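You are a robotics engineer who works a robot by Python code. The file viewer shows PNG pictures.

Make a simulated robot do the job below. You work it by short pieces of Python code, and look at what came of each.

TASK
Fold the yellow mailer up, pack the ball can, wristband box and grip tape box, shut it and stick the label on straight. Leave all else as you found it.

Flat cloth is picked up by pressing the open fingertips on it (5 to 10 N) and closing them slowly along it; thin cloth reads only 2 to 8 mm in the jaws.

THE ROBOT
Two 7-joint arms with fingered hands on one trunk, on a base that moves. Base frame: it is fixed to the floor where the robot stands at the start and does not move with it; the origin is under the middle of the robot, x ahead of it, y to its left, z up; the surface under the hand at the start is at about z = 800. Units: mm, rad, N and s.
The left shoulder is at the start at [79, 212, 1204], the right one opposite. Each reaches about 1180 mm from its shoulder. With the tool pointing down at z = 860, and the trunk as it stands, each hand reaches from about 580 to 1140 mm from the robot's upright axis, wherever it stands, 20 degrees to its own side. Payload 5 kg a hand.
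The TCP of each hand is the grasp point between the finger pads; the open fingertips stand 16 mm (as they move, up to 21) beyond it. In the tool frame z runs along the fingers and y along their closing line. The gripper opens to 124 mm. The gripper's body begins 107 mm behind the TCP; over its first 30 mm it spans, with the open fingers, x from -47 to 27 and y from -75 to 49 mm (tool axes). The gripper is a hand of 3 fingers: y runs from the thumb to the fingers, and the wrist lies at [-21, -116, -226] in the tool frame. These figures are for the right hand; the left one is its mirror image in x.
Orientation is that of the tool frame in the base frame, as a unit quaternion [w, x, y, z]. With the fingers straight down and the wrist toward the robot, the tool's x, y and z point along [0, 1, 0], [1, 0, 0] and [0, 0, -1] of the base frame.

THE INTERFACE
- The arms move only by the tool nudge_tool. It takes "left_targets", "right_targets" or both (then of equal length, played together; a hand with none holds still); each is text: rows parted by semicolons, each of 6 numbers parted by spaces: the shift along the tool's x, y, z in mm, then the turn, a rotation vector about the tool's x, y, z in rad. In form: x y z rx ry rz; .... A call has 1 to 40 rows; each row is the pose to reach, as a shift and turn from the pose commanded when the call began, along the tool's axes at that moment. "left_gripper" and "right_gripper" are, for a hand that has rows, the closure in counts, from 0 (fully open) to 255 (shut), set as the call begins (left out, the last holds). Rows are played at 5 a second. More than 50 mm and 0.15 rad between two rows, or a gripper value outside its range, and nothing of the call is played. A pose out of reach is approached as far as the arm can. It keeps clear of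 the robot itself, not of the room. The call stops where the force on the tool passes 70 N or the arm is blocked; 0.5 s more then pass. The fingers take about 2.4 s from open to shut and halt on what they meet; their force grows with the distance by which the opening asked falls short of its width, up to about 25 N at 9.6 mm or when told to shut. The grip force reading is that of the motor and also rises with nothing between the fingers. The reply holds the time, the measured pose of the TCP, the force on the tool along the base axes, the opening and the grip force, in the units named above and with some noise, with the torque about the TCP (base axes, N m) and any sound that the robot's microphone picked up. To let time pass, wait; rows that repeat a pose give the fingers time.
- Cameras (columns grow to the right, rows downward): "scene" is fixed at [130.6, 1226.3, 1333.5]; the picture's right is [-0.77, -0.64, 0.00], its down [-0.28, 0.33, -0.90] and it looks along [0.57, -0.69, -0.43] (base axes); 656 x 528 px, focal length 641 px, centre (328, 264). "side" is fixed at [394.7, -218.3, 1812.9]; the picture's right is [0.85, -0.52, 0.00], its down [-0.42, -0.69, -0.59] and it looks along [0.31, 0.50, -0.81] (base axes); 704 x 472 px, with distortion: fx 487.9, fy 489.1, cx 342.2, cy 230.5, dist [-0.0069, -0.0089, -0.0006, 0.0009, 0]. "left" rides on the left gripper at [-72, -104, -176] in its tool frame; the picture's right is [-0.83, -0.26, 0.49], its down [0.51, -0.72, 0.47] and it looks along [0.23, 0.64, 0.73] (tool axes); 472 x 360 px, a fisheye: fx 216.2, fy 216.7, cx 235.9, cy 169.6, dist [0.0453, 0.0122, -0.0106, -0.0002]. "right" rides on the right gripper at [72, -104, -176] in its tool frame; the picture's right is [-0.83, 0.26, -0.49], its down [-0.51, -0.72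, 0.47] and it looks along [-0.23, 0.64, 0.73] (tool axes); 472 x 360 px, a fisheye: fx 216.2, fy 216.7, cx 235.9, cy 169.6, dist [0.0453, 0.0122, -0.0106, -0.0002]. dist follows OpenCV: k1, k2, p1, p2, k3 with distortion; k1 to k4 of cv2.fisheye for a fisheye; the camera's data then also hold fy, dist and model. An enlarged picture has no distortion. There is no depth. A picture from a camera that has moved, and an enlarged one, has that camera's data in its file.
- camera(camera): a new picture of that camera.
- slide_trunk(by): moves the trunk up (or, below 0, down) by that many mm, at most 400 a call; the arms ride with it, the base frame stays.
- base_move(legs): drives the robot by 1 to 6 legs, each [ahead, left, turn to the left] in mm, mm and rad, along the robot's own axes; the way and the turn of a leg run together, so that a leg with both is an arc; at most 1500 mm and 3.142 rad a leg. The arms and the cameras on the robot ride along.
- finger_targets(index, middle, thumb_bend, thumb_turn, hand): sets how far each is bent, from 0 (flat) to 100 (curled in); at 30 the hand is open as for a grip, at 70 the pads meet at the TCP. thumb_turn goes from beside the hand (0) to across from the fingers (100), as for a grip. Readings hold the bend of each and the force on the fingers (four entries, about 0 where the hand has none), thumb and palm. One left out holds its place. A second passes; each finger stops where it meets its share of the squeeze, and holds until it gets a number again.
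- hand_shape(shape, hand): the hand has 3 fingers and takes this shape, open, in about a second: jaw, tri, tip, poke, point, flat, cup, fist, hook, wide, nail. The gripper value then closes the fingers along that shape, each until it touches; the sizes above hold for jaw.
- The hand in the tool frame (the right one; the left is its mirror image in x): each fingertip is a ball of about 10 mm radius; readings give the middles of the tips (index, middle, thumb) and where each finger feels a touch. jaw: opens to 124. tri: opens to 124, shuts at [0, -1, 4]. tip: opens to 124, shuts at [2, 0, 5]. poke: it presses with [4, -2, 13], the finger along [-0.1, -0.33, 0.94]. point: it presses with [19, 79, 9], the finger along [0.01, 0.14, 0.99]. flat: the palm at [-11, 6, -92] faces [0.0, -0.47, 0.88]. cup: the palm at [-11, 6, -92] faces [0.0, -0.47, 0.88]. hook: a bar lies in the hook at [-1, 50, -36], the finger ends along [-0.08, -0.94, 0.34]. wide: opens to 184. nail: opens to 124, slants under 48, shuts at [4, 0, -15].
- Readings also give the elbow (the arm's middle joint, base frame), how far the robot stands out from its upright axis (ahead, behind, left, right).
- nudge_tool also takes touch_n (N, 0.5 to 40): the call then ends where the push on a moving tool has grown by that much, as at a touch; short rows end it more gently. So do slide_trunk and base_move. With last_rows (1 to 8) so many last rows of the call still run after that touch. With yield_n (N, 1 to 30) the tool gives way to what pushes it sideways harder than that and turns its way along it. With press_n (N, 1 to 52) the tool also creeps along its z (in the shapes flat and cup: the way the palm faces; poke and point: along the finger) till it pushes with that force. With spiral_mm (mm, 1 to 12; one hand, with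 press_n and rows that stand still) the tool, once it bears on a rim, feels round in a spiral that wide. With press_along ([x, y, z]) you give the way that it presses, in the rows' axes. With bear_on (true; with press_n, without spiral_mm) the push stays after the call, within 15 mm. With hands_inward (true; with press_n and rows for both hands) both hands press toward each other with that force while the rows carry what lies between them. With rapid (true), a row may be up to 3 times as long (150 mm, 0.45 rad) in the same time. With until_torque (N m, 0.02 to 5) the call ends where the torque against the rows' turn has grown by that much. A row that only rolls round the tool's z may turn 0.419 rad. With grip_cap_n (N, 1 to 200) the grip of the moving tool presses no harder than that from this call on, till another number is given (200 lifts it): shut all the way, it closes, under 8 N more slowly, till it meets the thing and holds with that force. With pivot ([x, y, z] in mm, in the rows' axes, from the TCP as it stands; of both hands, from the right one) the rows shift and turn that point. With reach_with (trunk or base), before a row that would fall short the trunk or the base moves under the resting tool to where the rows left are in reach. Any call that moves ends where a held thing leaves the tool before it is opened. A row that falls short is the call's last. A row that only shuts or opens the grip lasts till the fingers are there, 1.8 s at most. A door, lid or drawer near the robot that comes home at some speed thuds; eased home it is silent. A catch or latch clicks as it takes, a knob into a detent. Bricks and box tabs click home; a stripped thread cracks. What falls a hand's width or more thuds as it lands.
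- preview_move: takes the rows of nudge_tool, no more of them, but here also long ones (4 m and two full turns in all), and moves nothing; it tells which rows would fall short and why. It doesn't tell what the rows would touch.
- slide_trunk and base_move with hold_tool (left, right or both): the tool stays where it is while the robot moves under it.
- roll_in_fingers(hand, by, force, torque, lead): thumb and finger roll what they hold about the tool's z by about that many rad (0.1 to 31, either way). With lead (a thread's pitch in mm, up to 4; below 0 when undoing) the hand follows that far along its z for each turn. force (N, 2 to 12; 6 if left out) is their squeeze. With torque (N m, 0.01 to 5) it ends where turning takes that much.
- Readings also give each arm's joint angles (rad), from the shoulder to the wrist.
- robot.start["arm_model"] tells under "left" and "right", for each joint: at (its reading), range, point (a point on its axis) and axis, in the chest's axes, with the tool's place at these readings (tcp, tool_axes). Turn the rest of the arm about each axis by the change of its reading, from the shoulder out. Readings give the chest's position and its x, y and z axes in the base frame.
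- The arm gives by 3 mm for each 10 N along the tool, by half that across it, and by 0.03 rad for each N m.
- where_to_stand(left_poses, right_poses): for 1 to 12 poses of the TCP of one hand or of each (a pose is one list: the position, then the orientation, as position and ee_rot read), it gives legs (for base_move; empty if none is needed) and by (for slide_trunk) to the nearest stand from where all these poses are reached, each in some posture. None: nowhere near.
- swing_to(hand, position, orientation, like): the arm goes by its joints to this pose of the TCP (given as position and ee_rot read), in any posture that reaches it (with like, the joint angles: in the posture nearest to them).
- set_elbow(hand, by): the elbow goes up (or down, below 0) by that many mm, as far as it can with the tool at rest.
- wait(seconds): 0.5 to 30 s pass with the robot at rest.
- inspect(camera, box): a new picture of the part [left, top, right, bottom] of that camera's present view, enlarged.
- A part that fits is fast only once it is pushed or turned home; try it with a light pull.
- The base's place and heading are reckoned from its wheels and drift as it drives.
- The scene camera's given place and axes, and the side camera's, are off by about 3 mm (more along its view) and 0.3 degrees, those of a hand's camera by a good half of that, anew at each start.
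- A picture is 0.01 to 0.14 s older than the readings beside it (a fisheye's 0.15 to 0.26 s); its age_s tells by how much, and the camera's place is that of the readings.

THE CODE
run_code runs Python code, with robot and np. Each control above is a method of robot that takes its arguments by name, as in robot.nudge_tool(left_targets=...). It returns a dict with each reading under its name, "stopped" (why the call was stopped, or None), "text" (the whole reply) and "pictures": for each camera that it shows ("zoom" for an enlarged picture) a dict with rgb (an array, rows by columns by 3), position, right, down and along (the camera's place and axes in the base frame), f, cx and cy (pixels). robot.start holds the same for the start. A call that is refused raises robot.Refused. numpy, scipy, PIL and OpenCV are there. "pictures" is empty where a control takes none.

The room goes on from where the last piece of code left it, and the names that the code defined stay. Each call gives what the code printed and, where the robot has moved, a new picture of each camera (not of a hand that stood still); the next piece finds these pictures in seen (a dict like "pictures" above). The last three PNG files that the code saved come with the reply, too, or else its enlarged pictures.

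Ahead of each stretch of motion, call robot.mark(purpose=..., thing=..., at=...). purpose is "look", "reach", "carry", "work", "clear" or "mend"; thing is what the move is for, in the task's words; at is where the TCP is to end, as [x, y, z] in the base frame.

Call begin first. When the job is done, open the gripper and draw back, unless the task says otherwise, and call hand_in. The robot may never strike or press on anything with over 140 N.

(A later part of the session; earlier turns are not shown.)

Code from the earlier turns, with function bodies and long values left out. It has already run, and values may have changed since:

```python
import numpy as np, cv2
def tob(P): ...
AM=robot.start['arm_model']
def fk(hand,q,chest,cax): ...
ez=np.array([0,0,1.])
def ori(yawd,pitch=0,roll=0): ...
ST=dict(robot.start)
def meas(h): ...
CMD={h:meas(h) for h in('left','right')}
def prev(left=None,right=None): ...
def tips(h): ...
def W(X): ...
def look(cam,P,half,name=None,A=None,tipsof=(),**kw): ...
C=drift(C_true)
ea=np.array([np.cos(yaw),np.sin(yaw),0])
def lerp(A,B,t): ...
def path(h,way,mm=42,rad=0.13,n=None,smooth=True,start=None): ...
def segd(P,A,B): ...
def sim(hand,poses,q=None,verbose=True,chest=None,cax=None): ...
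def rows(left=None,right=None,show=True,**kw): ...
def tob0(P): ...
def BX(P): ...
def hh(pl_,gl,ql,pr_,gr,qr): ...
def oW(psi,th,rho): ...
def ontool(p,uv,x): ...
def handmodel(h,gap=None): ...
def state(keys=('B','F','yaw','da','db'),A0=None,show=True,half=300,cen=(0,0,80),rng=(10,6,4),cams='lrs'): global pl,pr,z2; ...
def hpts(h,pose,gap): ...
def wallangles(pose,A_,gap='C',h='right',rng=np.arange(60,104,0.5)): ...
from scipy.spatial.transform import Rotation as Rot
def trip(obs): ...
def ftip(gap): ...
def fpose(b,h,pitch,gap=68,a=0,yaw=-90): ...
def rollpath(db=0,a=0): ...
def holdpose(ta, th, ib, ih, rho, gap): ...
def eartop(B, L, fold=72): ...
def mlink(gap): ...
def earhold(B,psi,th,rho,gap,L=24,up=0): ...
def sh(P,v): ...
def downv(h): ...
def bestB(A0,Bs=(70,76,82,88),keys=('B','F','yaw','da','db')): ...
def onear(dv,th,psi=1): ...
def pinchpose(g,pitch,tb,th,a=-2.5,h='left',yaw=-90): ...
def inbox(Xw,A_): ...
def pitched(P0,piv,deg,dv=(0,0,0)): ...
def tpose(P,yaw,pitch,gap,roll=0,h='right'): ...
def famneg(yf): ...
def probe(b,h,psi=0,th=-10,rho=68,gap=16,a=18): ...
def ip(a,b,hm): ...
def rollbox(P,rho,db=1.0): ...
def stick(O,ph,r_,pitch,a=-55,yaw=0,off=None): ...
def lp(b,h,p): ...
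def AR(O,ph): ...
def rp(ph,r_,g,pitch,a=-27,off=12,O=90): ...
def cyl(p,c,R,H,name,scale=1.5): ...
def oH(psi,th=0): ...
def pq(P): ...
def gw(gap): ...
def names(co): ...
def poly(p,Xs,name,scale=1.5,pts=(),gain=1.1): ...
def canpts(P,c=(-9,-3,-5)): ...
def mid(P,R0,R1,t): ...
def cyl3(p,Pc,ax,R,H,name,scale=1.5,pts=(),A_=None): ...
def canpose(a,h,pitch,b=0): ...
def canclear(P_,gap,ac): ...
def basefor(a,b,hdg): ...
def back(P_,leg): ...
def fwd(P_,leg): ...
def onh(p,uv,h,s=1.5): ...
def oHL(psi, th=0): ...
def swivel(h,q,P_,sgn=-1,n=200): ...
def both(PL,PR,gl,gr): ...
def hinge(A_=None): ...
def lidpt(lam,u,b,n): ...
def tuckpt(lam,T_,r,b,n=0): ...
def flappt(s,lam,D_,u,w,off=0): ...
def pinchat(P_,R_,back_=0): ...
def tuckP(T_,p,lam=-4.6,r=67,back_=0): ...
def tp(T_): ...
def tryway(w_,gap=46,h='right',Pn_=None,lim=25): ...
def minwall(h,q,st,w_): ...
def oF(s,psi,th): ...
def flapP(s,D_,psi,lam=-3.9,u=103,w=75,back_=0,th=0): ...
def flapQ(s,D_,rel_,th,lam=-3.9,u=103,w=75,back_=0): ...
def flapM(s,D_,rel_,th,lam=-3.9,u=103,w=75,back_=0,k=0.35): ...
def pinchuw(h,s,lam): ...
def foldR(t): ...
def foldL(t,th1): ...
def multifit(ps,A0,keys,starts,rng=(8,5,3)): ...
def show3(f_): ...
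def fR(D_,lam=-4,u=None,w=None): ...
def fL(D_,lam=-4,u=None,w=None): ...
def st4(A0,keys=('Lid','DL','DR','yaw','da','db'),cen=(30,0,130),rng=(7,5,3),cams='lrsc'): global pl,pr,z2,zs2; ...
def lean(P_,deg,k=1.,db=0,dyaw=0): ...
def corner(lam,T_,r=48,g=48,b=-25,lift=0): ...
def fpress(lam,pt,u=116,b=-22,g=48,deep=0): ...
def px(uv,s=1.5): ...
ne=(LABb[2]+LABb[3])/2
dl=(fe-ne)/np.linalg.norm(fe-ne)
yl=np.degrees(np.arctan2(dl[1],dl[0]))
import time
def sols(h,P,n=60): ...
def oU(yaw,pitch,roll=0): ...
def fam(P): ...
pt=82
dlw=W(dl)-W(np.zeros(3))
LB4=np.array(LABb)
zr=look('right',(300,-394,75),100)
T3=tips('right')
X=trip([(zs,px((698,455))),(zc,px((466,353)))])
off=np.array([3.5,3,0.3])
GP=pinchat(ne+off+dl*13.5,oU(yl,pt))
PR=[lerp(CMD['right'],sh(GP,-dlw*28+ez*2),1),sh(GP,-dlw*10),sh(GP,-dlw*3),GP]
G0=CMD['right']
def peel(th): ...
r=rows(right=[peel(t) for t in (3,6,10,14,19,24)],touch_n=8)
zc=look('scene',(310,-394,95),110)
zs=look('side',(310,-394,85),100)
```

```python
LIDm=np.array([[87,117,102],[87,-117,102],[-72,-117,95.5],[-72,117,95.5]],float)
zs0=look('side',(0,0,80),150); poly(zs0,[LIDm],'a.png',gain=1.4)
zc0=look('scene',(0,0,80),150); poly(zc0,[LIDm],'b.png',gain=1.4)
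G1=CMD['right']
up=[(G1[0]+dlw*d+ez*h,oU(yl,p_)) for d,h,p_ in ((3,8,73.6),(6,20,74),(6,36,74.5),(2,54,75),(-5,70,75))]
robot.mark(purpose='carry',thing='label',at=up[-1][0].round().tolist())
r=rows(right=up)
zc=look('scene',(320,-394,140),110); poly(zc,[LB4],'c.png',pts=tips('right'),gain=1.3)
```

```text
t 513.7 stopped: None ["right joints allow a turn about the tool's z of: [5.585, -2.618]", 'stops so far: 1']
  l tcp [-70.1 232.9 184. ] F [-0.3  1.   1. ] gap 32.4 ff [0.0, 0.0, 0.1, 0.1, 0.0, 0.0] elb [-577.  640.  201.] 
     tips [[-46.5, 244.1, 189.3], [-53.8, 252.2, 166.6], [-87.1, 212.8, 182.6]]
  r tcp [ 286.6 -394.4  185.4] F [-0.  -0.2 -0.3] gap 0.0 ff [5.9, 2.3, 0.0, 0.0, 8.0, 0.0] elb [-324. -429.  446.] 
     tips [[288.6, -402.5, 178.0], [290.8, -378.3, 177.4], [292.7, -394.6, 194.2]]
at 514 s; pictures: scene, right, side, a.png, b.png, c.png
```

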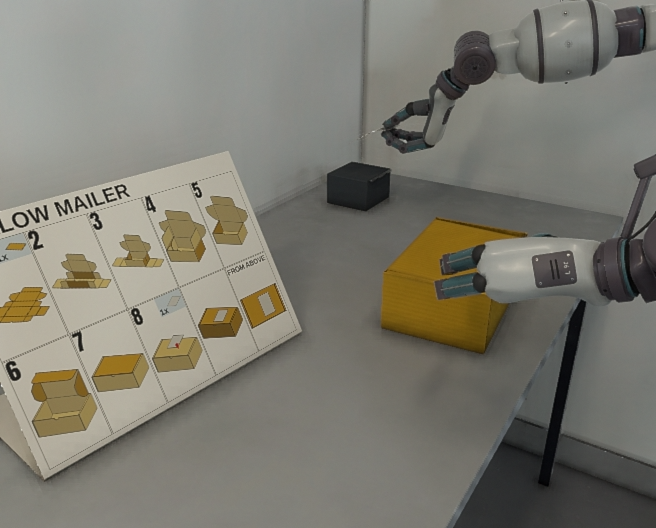

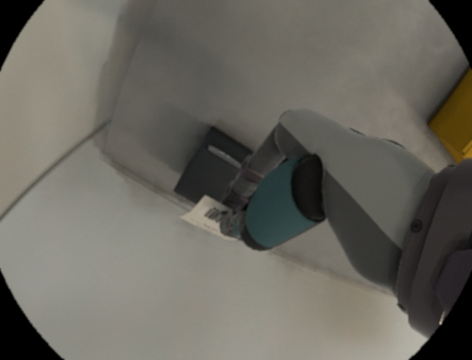

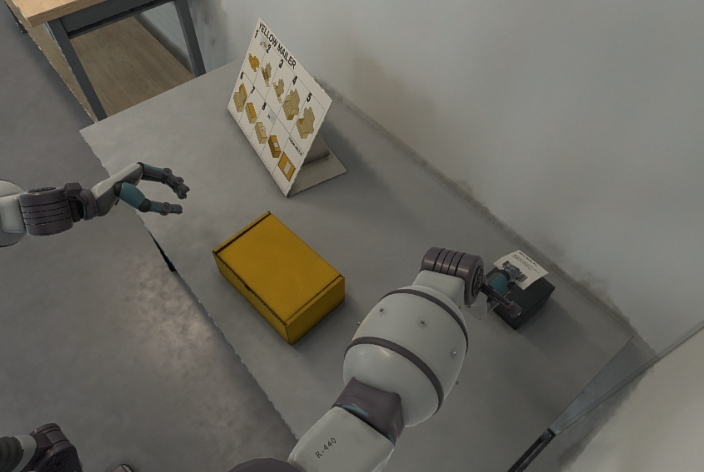

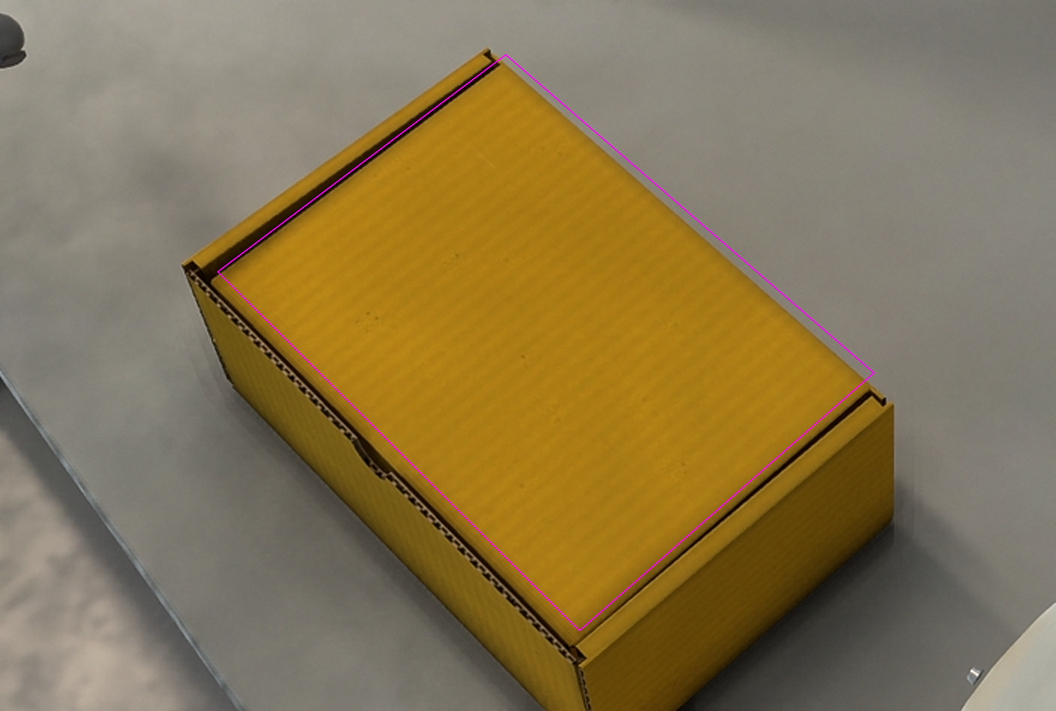

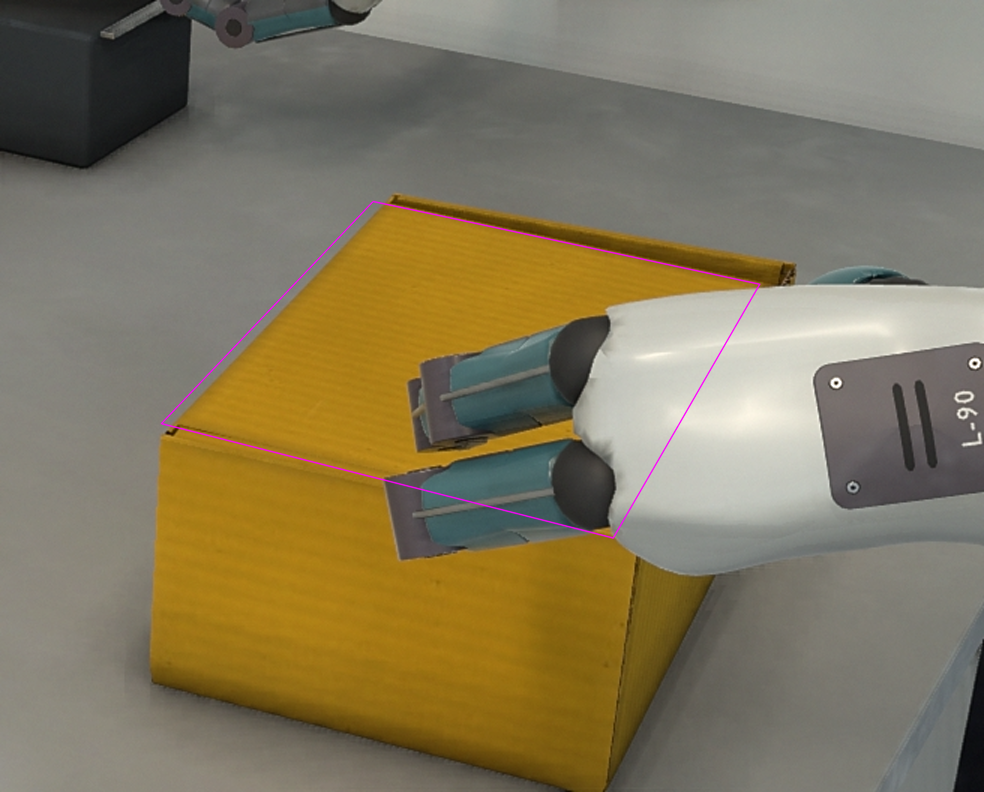

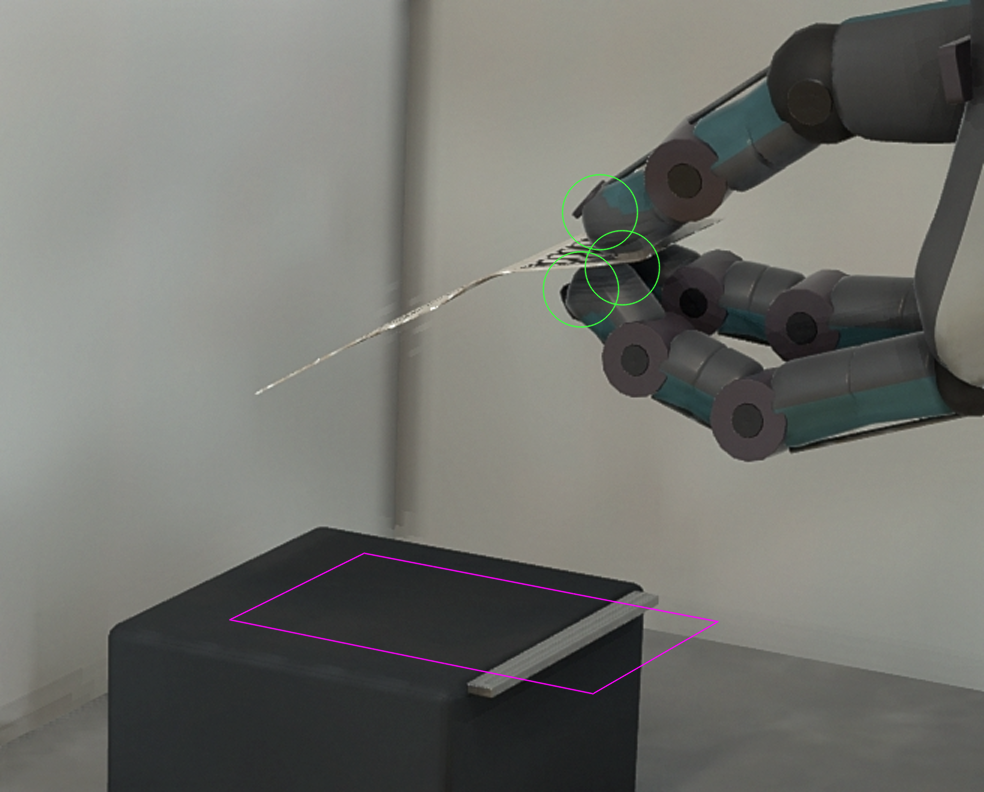

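```python
for nm,uv in (('BL',(487,50)),('BR',(893,404)),('FR',(583,664)),('FL',(183,266))): print(nm,onh(zs0,uv,99).round(1))
for nm,uv,h in (('lidBL',(500,62),101),('lidBR',(866,390),101),('lidFR',(568,643),95),('lidFL',(211,281),95)): print(nm,onh(zs0,uv,h).round(1))
print(tob(trip([(zs0,px((487,50))),(zc0,px((162,433)))])).round(1), tob(trip([(zs0,px((893,404))),(zc0,px((396,195)))])).round(1), tob(trip([(zs0,px((583,664))),(zc0,px((795,264)))])).round(1))
zs=look('side',(330,-394,165),80); poly(zs,[],'a.png',pts=tips('right'),gain=1.3)
zr=look('right',(330,-394,165),75); poly(zr,[],'b.png',pts=tips('right'),gain=1.3)
```

```text
BL [ 84.  126.7  99. ]
BR [  83.4 -132.    99. ]
FR [ -81.  -130.4   99. ]
FL [-81.5 126.9  99. ]
lidBL [ 82.9 115.9 101. ]
lidBR [  79.4 -120.5  101. ]
lidFR [ -78.4 -117.9   95. ]
lidFL [-76.7 115.1  95. ]
[ 83.1 124.6 102.1] [  82.3 -132.7  100.2] [ -81.9 -131.1  100.7]
at 514 s; pictures: a.png, b.png
```

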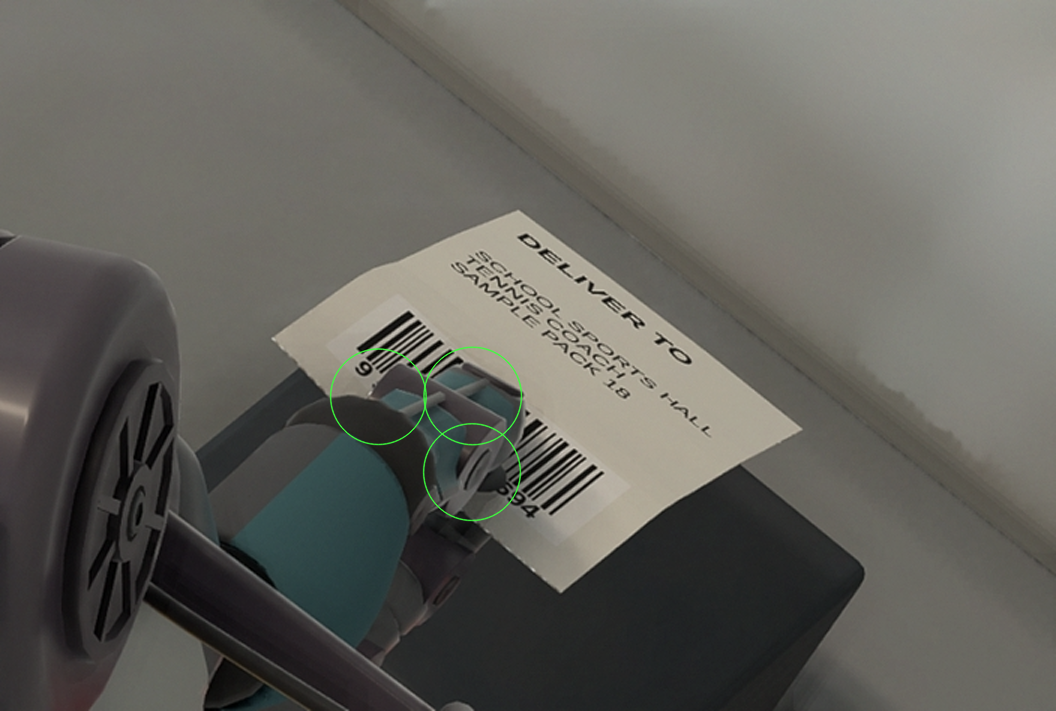

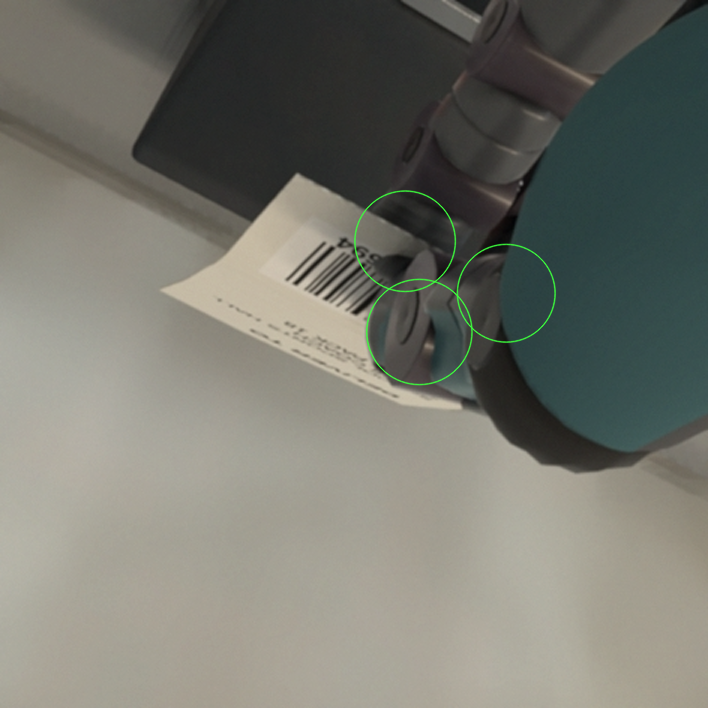

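```python
pm,Rm=meas('right')
def intool(X): return Rm.T@(X-pm)
O={'NR':[(zs,(561,593)),(zr,(297,173)),(zc,(722,220))],'CR':[(zs,(665,510)),(zr,(222,258))],'FR':[(zs,(803,429)),(zr,(160,291))],'FL':[(zs,(518,210)),(zc,(256,394))],'FL2':[(zs,(518,210)),(zr,(400,405))],'CL':[(zs,(378,266)),(zc,(500,274))],'NL':[(zs,(272,339)),(zc,(645,257))],'NR2':[(zs,(561,593)),(zc,(722,220))]}
X={}
for k,o in O.items():
    X[k]=trip([(p,px(u)) for p,u in o]); print(k,tob(X[k]).round(1),intool(X[k]).round(1))
# far edge from the side camera alone, taken as level at the height found
hF=tob(X['FL'])[2]
a_,b_=onh(zs,(518,210),hF),onh(zs,(803,429),hF); print(a_.round(1),b_.round(1),np.linalg.norm(a_-b_).round(1),np.degrees(np.arctan2(-(a_-b_)[0],(a_-b_)[1])).round(2))
print('tool yaw',np.degrees(np.arctan2(*(tob(C+Rm[:,2])[[1,0]]))).round(2),'x axis',tob(C+Rm[:,0]).round(3))
```

```text
NR [ 271.9 -431.   187.5] [ 37.9   0.9 -11.3]
CR [ 299.1 -435.4  191.6] [ 39.7 -10.3  14.1]
FR [ 367.9 -440.4  150.4] [38.1 11.4 91.5]
FL [ 379.9 -366.2  141. ] [-36.9  19.4  98.6]
FL2 [ 372.4 -367.7  150.7] [-34.7  11.9  89. ]
CL [ 309.5 -361.8  184.7] [-34.6  -4.4  19.1]
NL [ 269.2 -359.1  195.2] [-33.4  -4.  -22.5]
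NR2 [ 271.6 -432.2  186.2] [ 39.2   2.2 -11.2]
[ 380.2 -366.2  141. ] [ 374.9 -441.8  141. ] 75.9 -3.96
tool yaw -5.5 x axis [-0.096 -0.995 -0.001]
at 514 s; pictures: none, as the robot has not moved
```

```python
HR=(W((-26,-21,170)),oU(0,68))
wayR=[(W((60,-110,192)),oU(-1.5,70)),HR]
HL=(W((30,95,215)),ori(-75,10,0))
PLp=(W((36,-22,118)),ori(-90,0,0))
n=15
PR=path('right',wayR,n=n); PL=path('left',[HL],n=n)
print(len(path('right',wayR)),len(path('left',[HL])))
sim('right',PR); ql,_=sim('left',PL); sim('left',path('left',[PLp],start=HL),q=ql)
print(prev(left=PL,right=PR)['text'])
print(both(PL,PR,32,0))
print(np.degrees(Rot.from_matrix(CMD['left'][1].T@HL[1]).as_rotvec()))
for yw in (-45,-60,-75,-90):
    q,w=sim('left',path('left',[HL,(W((36,-22,118)),ori(yw,0,0))]))
print(tob(zs['position']).round(),tob(zc['position']).round())
```

```text
12 17
right q [ 1.45  0.81 -1.56  2.11  0.67 -1.37 -1.72] err 0.0 elbow [-326. -419.  416.] wrist [-192.    0.  362.] {'tab': 271, 'wall': 101, 'board': 423}
left q [ 2.26  0.31 -2.54  1.58  0.46  0.39  1.32] err 35.8 elbow [-246.  456.  714.] wrist [ 11. 232. 430.] {'tab': 232, 'wall': 519, 'board': 291}
left q [ 2.06  0.01 -2.54  1.24  0.12  0.54  1.57] err 17.3 elbow [-201.  314.  628.] wrist [ 57.  91. 346.] {'tab': 260, 'wall': 458, 'board': 227}
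every row is in reach
left fingertips at the last pose, as now bent (base frame): [[578.0, 439.0, 1015.0], [600.0, 450.0, 1014.0], [563.0, 487.0, 1007.0]]
right fingertips at the last pose, as now bent (base frame): [[551.0, 331.0, 963.0], [545.0, 355.0, 962.0], [553.0, 340.0, 978.0]]
[299, 299, 299, 299, 299, 299, 299, 269, 234, 201, 173, 149, 124, 98, 81]
[ 54.96465191  26.10092248 107.53368147]
left q [ 2.17 -0.02 -2.54  1.52  0.88 -0.13  1.51] err 44.5 elbow [-214.  300.  680.] wrist [-36.  53. 358.] {'tab': 231, 'wall': 528, 'board': 289}
left q [ 2.17 -0.03 -2.54  1.45  0.45  0.11  1.74] err 75.7 elbow [-214.  297.  678.] wrist [-13.  52. 369.] {'tab': 231, 'wall': 519, 'board': 280}
left q [ 2.11  0.01 -2.54  1.35  0.2   0.32  1.73] err 34.7 elbow [-206.  314.  652.] wrist [ 24.  79. 354.] {'tab': 231, 'wall': 490, 'board': 262}
left q [ 2.06  0.01 -2.54  1.24  0.12  0.54  1.57] err 33.3 elbow [-201.  314.  628.] wrist [ 57.  90. 346.] {'tab': 231, 'wall': 458, 'board': 227}
[-301. -520. 1012.] [-229.  944.  535.]
at 514 s; pictures: scene, side
```

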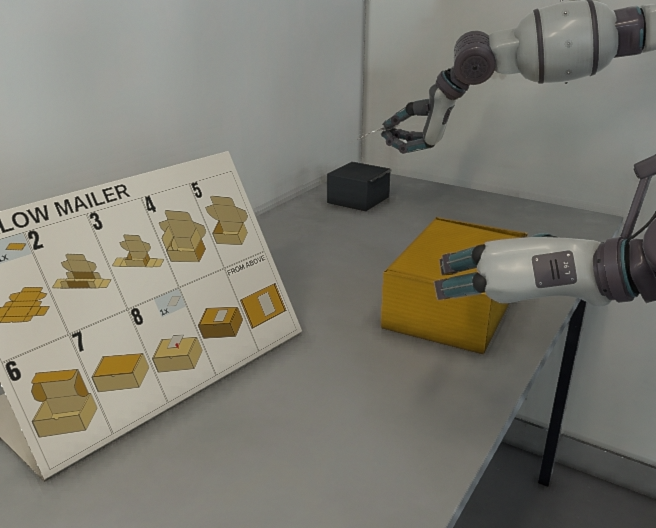

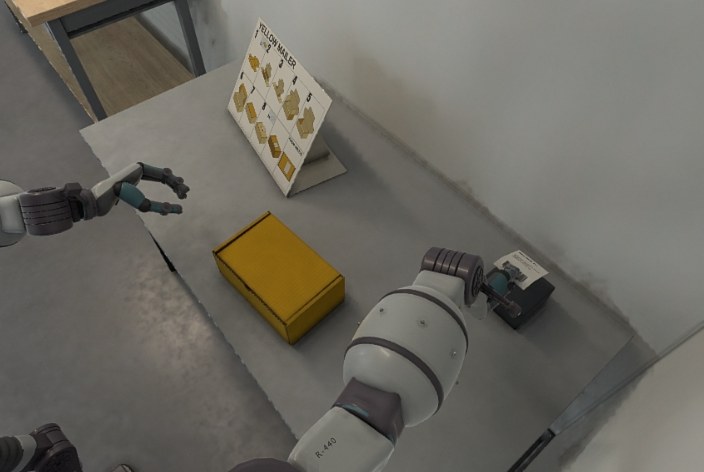

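```python
qL0=np.array(ST['left_joint angles']); print(np.round(AM['left']['range'],2).tolist())
print('now z',tob(C+CMD['left'][1][:,2]).round(2),'y',tob(C+CMD['left'][1][:,1]).round(2))
for yw,pt_,rl in ((-90,0,0),(-60,0,0),(-30,0,0),(0,0,0),(-90,25,0),(-60,25,0),(-45,25,0),(-30,25,0)):
    P=(W((36,-22,118)),ori(yw,pt_,rl))
    S=[s for s in sols('left',P,80) if s[0][5]<0]
    S.sort(key=lambda s:np.abs(s[0]-qL0)@np.array([2,2,2,2,1,1,.6]))
    q,pts=S[0]; print(yw,pt_,q.round(2),'elb',tob(pts[3]).round(),'wr',tob(pts[5]).round(),'hh',hh(P,32,q,(W((-36,-21,135)),oU(0,55)),0,None))
```

```text
[[-1.15, 2.97], [-0.4, 2.57], [-2.57, 2.57], [0.03, 2.51], [-2.86, 2.86], [-2.01, 2.01], [-3.0, 3.0]]
now z [ 0.61 -0.62 -0.5 ] y [0.71 0.7  0.  ]
-90 0 [ 1.08  0.06 -0.69  1.24  1.06 -1.46 -0.89] elb [-302.  333.  244.] wr [ 57.  94. 344.] hh (40, 'index', 'thumb')
-60 0 [ 0.99  0.1  -0.71  1.45  0.76 -1.33 -0.31] elb [-333.  353.  210.] wr [ -3.  89. 344.] hh (6, 'cam', 'flange')
-30 0 [ 0.91  0.06 -0.71  1.56  0.34 -1.38  0.23] elb [-361.  331.  183.] wr [-54.  54. 344.] hh (-9, 'cam', 'flange')
0 0 [ 0.81 -0.12 -0.62  1.56 -0.13 -1.55  0.6 ] elb [-396.  251.  161.] wr [-80.  -1. 344.] hh (-62, 'arm', 'flange')
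-90 25 [ 1.02  0.19 -0.71  1.23  1.54 -1.18 -1.12] elb [-326.  395.  225.] wr [ 57. 178. 273.] hh (35, 'index', 'thumb')
-60 25 [ 0.84  0.23 -0.68  1.57  0.98 -0.87 -0.47] elb [-394.  416.  169.] wr [-46. 162. 274.] hh (30, 'thumb', 'middle')
-45 25 [ 0.87  0.31 -0.86  1.67  0.58 -0.76  0.11] elb [-389.  449.  182.] wr [-91. 135. 274.] hh (10, 'cam', 'flange')
-30 25 [ 0.75  0.2  -0.77  1.73  0.17 -0.91  0.36] elb [-426.  396.  143.] wr [-127.   97.  274.] hh (-13, 'cam', 'palmB')
at 514 s; pictures: none, as the robot has not moved
```

```python
tl=np.array(ST['left_fingertips']); nt=np.cross(tl[1]-tl[0],tl[2]-tl[0]); nt/=np.linalg.norm(nt); nt*=np.sign(nt[2])
slope=np.radians(2.2); nl=ez*np.cos(slope)-ea*np.sin(slope)   # lid normal
def levelL(yw):
    R_=ori(yw,0,0); v=R_@nt; ax=np.cross(v,-nl); return Rot.from_rotvec(ax/np.linalg.norm(ax)*np.arcsin(np.linalg.norm(ax))).as_matrix()@R_
RP=levelL(-88)
HL=(W((36,75,205)),RP)
S=[s for s in sols('left',HL,200) if s[0][5]<0]; S.sort(key=lambda s:np.abs(s[0]-qL0)@np.array([2,2,2,2,1,1,.6])); qL1=S[0][0]; print(qL1.round(2))
p0,_,_,_=fk('left',qL0,ST['chest position'],ST['chest axes']); d0=CMD['left'][0]-p0
wayL=[]
for t in np.linspace(0,1,13)[1:-1]:
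    p,R_,pts,_=fk('left',qL0+(qL1-qL0)*t,ST['chest position'],ST['chest axes']); wayL.append((CMD['left'][0]+(HL[0]-CMD['left'][0])*t+0.4*(p+d0*(1-t)-(CMD['left'][0]+(HL[0]-CMD['left'][0])*t)),R_))
wayL.append(HL)
PL=path('left',wayL,rad=.14,smooth=False); n=len(PL); print(n)
PR=path('right',wayR,n=n)
sim('right',PR); ql,_=sim('left',PL); print(prev(left=PL,right=PR)['text']); print(both(PL,PR,32,0))
Pl_,rl_,_=handmodel('left',32)
for P in PL[::3]+[PL[-1]]:
    Pm=BX(P[0]+Pl_@P[1].T)
    print(tob(P[0]).round(),'low',(Pm[:,2]-rl_).min().round(),'amax',(Pm[:,0]+rl_).max().round(),'board',int((segd(np.array([tob0(W(x)) for x in Pm]),np.array([172,290,0.]),np.array([309,247,265.]))-rl_).min()))
```

```text
[ 1.13  0.3  -0.72  1.5   1.21 -1.44 -0.81]
20
right q [ 1.45  0.81 -1.56  2.11  0.67 -1.37 -1.72] err 0.0 elbow [-326. -419.  415.] wrist [-192.    0.  362.] {'tab': 270, 'wall': 101, 'board': 423}
left q [ 1.41  0.49 -1.2   1.5   1.55 -1.1  -0.74] err 0.0 elbow [-272.  523.  383.] wrist [ 28. 199. 427.] {'tab': 239, 'wall': 498, 'board': 273}
every row is in reach
left fingertips at the last pose, as now bent (base frame): [[583.0, 421.0, 1000.0], [607.0, 427.0, 1003.0], [579.0, 472.0, 1001.0]]
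right fingertips at the last pose, as now bent (base frame): [[551.0, 331.0, 963.0], [545.0, 355.0, 962.0], [553.0, 340.0, 978.0]]
[299, 299, 299, 299, 299, 299, 299, 299, 280, 256, 232, 212, 187, 162, 141, 124, 103, 83, 68, 60]
[-64. 226. 179.] low 155.0 amax -29.0 board 282
[-42. 204. 166.] low 146.0 amax 5.0 board 250
[-25. 181. 160.] low 143.0 amax 38.0 board 221
[-10. 157. 162.] low 146.0 amax 62.0 board 204
[  4. 133. 170.] low 154.0 amax 73.0 board 204
[ 18. 109. 183.] low 168.0 amax 73.0 board 216
[ 31.  84. 199.] low 185.0 amax 71.0 board 232
[ 36.  75. 205.] low 190.0 amax 82.0 board 231
at 514 s; pictures: scene, side
```

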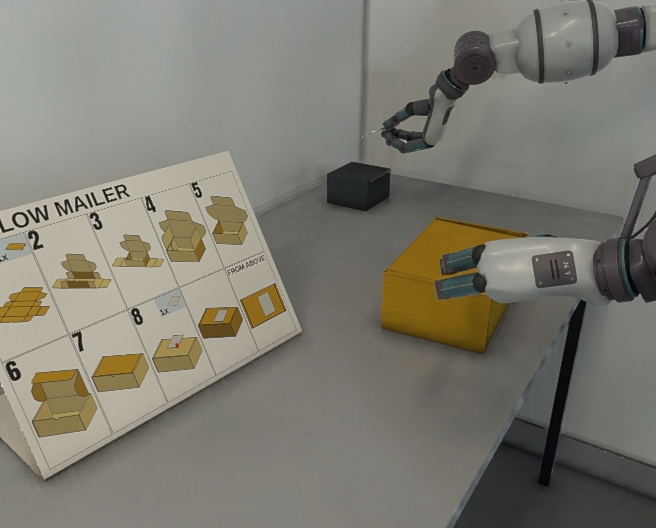

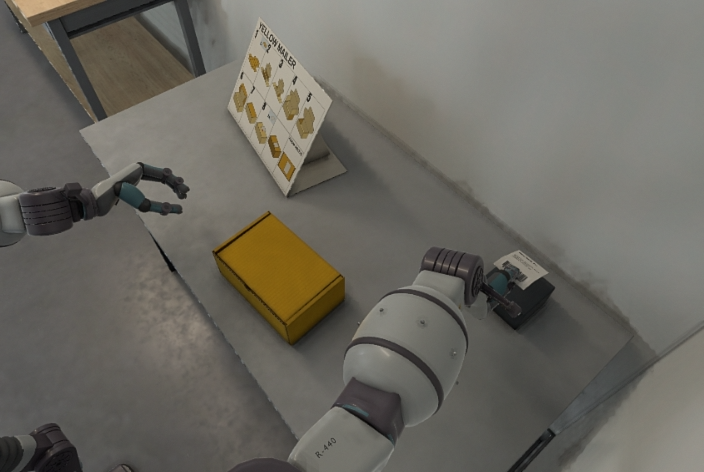

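```python
HR=(W((-26,-21,174)),oU(0,68)); wayR=[(W((60,-110,192)),oU(-1.5,70)),HR]
# ease the end of the carry
PRf=path('right',wayR,n=400); s=np.linspace(0,1,n+1)[1:]; s=(1-np.cos(np.pi*s))/2*0.6+0.4*s
PR=[PRf[max(0,int(round(x*400))-1)] for x in s]
print(max(np.linalg.norm(a[0]-b[0]) for a,b in zip(PR[:-1],PR[1:])))
robot.mark(purpose='carry',thing='label',at=HR[0].round().tolist())
r=rows(left=PL,right=PR)
time.sleep(0.4)
TG=np.array([[58.5,16,101],[58.5,-60,101],[-55.5,-60,96.5],[-55.5,16,96.5]])
zs=look('side',(10,-22,120),125); poly(zs,[TG],'a.png',pts=tips('right'),gain=1.3)
zc=look('scene',(10,-22,125),100); poly(zc,[TG],'b.png',pts=tips('right'),gain=1.3)
zl=look('left',(10,-22,125),110); poly(zl,[TG],'c.png',pts=tips('right'),gain=1.3)
```

```text
32.85270658089523
t 518.2 stopped: None ["left joints allow a turn about the tool's z of: [2.443, -3.316]", "right joints allow a turn about the tool's z of: [2.967, -1.92]", 'stops so far: 1']
  l tcp [ 35.4  75.9 205.4] F [-0.9  0.5 -0.5] gap 32.4 ff [0.0, 0.1, 0.0, 0.0, 0.0, 0.0] elb [-270.  523.  375.] 
     tips [[27.7, 50.7, 201.1], [52.9, 50.8, 202.0], [35.2, 101.9, 201.2]]
  r tcp [-25.4 -21.5 176.6] F [ 0.1 -0.9  0.9] gap 0.0 ff [5.6, 2.9, 0.0, 0.0, 8.7, 0.0] elb [-327. -419.  420.] 
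     tips [[-22.4, -29.6, 169.8], [-23.5, -6.4, 168.3], [-19.2, -20.6, 184.5]]
at 518 s; pictures: scene, right, left, side, a.png, b.png, c.png
```

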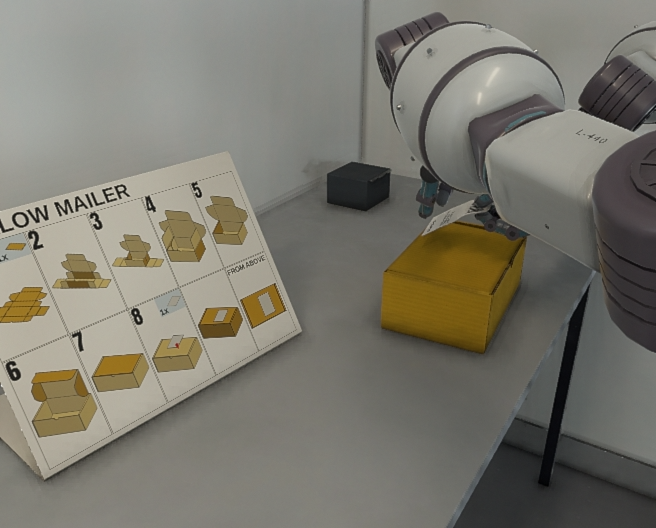

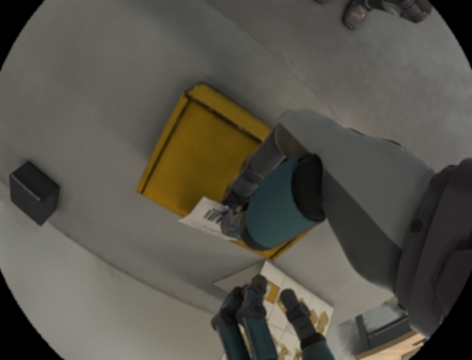

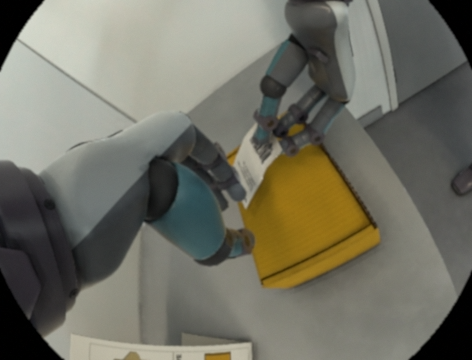

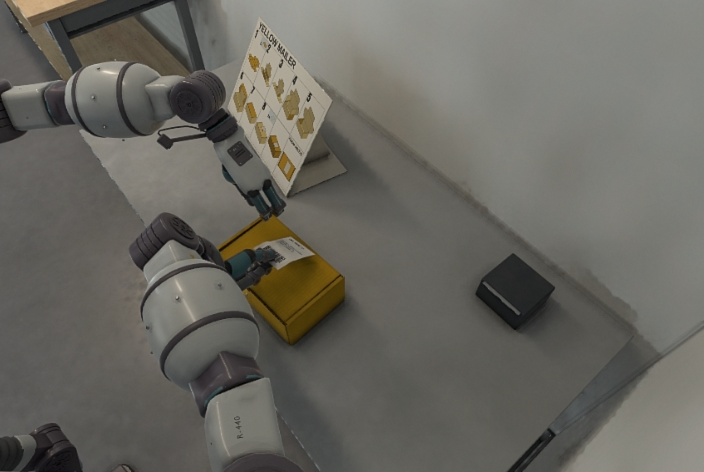

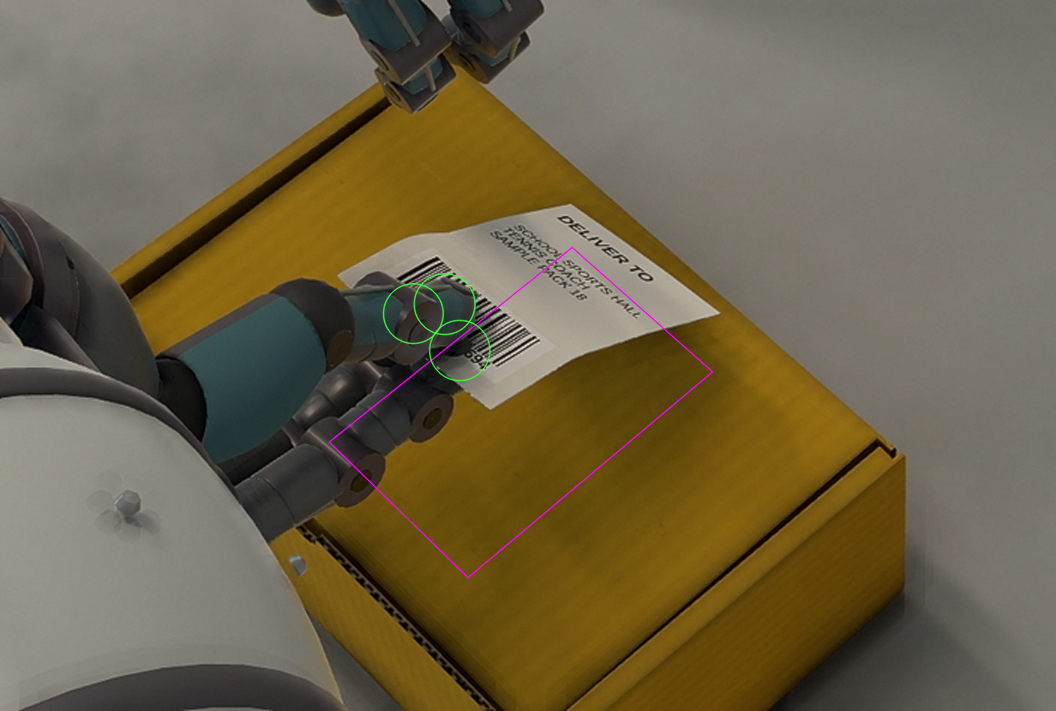

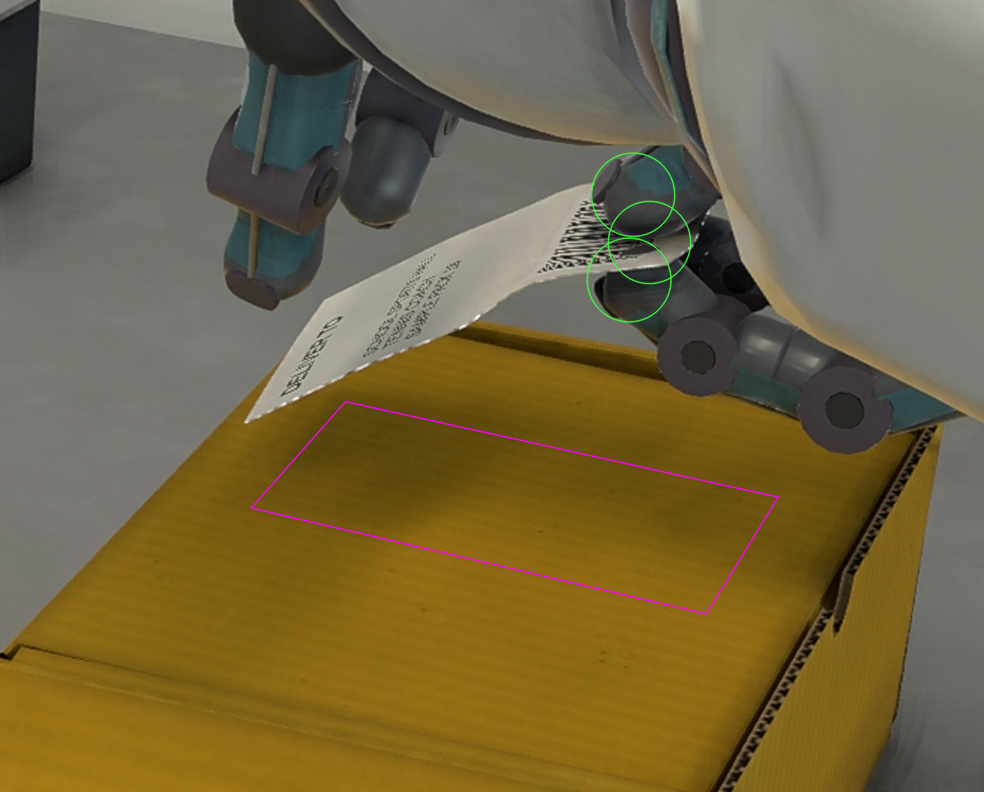

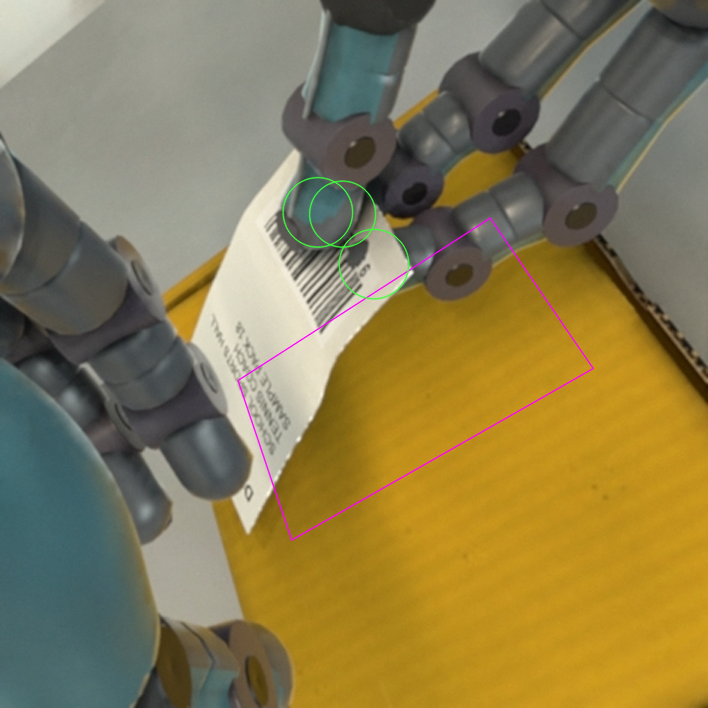

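```python
pm,Rm=meas('right')
O={'FL':[(zs,(571,204)),(zc,(245,423))],'FL3':[(zs,(571,204)),(zl,(248,534))],'FR':[(zs,(720,314)),(zc,(325,299))],'NL':[(zs,(338,273)),(zl,(414,272))],'NLc':[(zs,(338,273)),(zc,(690,262))],'CL':[(zs,(415,234)),(zc,(527,284))]}
X={}
for k,o in O.items():
    X[k]=tob(trip([(p,px(u)) for p,u in o])); print(k,X[k].round(1),(Rm.T@(W(X[k])-pm)).round(1))
d=X['FL']-X['FR']; print('far edge',d.round(1),np.linalg.norm(d).round(1),'yaw',np.degrees(np.arctan2(-d[0],d[1])).round(2),'roll',np.degrees(np.arctan2(d[2],d[1])).round(2))
d=X['FL']-X['NL']; print('left edge yaw',np.degrees(np.arctan2(d[1],d[0])).round(2),d.round(1))
print('NR',onh(zs,(491,409),X['NL'][2]).round(1),onh(zs,(491,409),X['NL'][2]+3).round(1))
print('tool x',tob(C+Rm[:,0]).round(3),'z',tob(C+Rm[:,2]).round(3))
print('BR',onh(zs,(904,455),99).round(1))
```

```text
FL [ 61.5  17.  123.8] [-38.9  16.7 100.1]
FL3 [ 63.2  18.5 121.6] [-40.5  18.1 102.4]
FR [ 65.6 -58.6 129. ] [ 36.6  10.  102.4]
NL [-34.6  16.1 180.7] [-37.5  -0.1 -10.3]
NLc [-38.9  13.4 183.5] [-34.8  -1.2 -15.3]
CL [ -4.2  15.8 171.8] [-37.4  -3.2  21.2]
far edge [-4.1 75.6 -5.2] 75.9 yaw 3.1 roll -3.94
left edge yaw 0.53 [ 96.1   0.9 -56.9]
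NR [-33.3 -60.5 180.7] [-34.3 -62.2 183.7]
tool x [-0.007 -1.    -0.002] z [ 0.927 -0.006 -0.374]
BR [  83.5 -131.9   99. ]
at 518 s; pictures: none, as the robot has not moved
```

```python
Lt={k:Rm.T@(W(X[k])-pm) for k in('FL','FR','NL','CL')}; Lt['NL']=(Lt['NL']+Rm.T@(W(X['NLc'])-pm))/2
def labat(P): return {k:tob(P[0]+P[1]@v) for k,v in Lt.items()}
def yaws(Y):
    d=Y['FL']-Y['FR']; e=Y['FL']-Y['NL']; return np.degrees([np.arctan2(-d[0],d[1]),np.arctan2(e[1],e[0]),np.arctan2(d[2],d[1])]).round(2)
for rl in(-4,4): print(rl,yaws(labat((pm,Rm@Rot.from_rotvec([0,0,np.radians(rl)]).as_matrix()))))
rl=[r_ for r_ in(-4,4) if abs(yaws(labat((pm,Rm@Rot.from_rotvec([0,0,np.radians(r_)]).as_matrix())))[2])<2][0]
Rn=Rm@Rot.from_rotvec([0,0,np.radians(rl)]).as_matrix(); y_=yaws(labat((pm,Rn))); dy=-0.1-(y_[0]+y_[1])/2
Rn=Rot.from_rotvec(ez*np.radians(dy)).as_matrix()@Rn
fe=(Lt['FL']+Lt['FR'])/2
pn=W((58.5,-22,108))-Rn@fe
# command = wanted + (command - measured), as the arm stands now
err_p=CMD['right'][0]-pm; err_R=CMD['right'][1]@Rm.T
print(dy,tob(pn).round(1),err_p.round(1),np.degrees(Rot.from_matrix(err_R).as_rotvec()).round(2))
H2=(pn+err_p*0.5,Rot.from_rotvec(Rot.from_matrix(err_R).as_rotvec()*0.5).as_matrix()@Rn)
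Pm=BX(H2[0]+handmodel('right',0)[0]@H2[1].T); print('lowest',(Pm[:,2]-handmodel('right',0)[1]).min())
robot.mark(purpose='carry',thing='label',at=H2[0].round().tolist())
r=rows(right=[lerp(CMD['right'],H2,t) for t in(.35,.7,.92,1)])
time.sleep(0.4)
zs=look('side',(10,-22,115),100); poly(zs,[TG],'a.png',pts=tips('right'),gain=1.3)
zc=look('scene',(10,-22,120),90); poly(zc,[TG],'b.png',pts=tips('right'),gain=1.3)
zl=look('left',(10,-22,115),100); poly(zl,[TG],'c.png',pts=tips('right'),gain=1.3)
```

```text
-4 [ 4.62  0.58 -7.65]
4 [ 1.59  1.99 -0.23]
-1.8900000000000001 [-30.4 -20.6 158.1] [-0.7  0.3 -2.6] [-0.11  0.    0.41]
lowest 113.43213686383524
t 519.4 stopped: None ["right joints allow a turn about the tool's z of: [2.793, -1.92]", 'stops so far: 1']
  l tcp [ 35.6  76.2 205.2] F [-0.3  0.4 -0.8] gap 32.4 ff [0.1, 0.1, 0.0, 0.0, 0.0, 0.0] elb [-270.  523.  375.] 
     tips [[27.9, 51.1, 201.0], [53.0, 51.2, 201.9], [35.4, 102.3, 200.9]]
  r tcp [-31.4 -20.9 157.6] F [0.1 0.1 0.1] gap 0.0 ff [5.7, 3.1, 0.0, 0.0, 9.0, 0.0] elb [-331. -418.  408.] 
     tips [[-29.0, -28.7, 150.2], [-28.6, -6.0, 150.2], [-24.7, -21.5, 165.3]]
at 519 s; pictures: scene, right, side, a.png, b.png, c.png
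```

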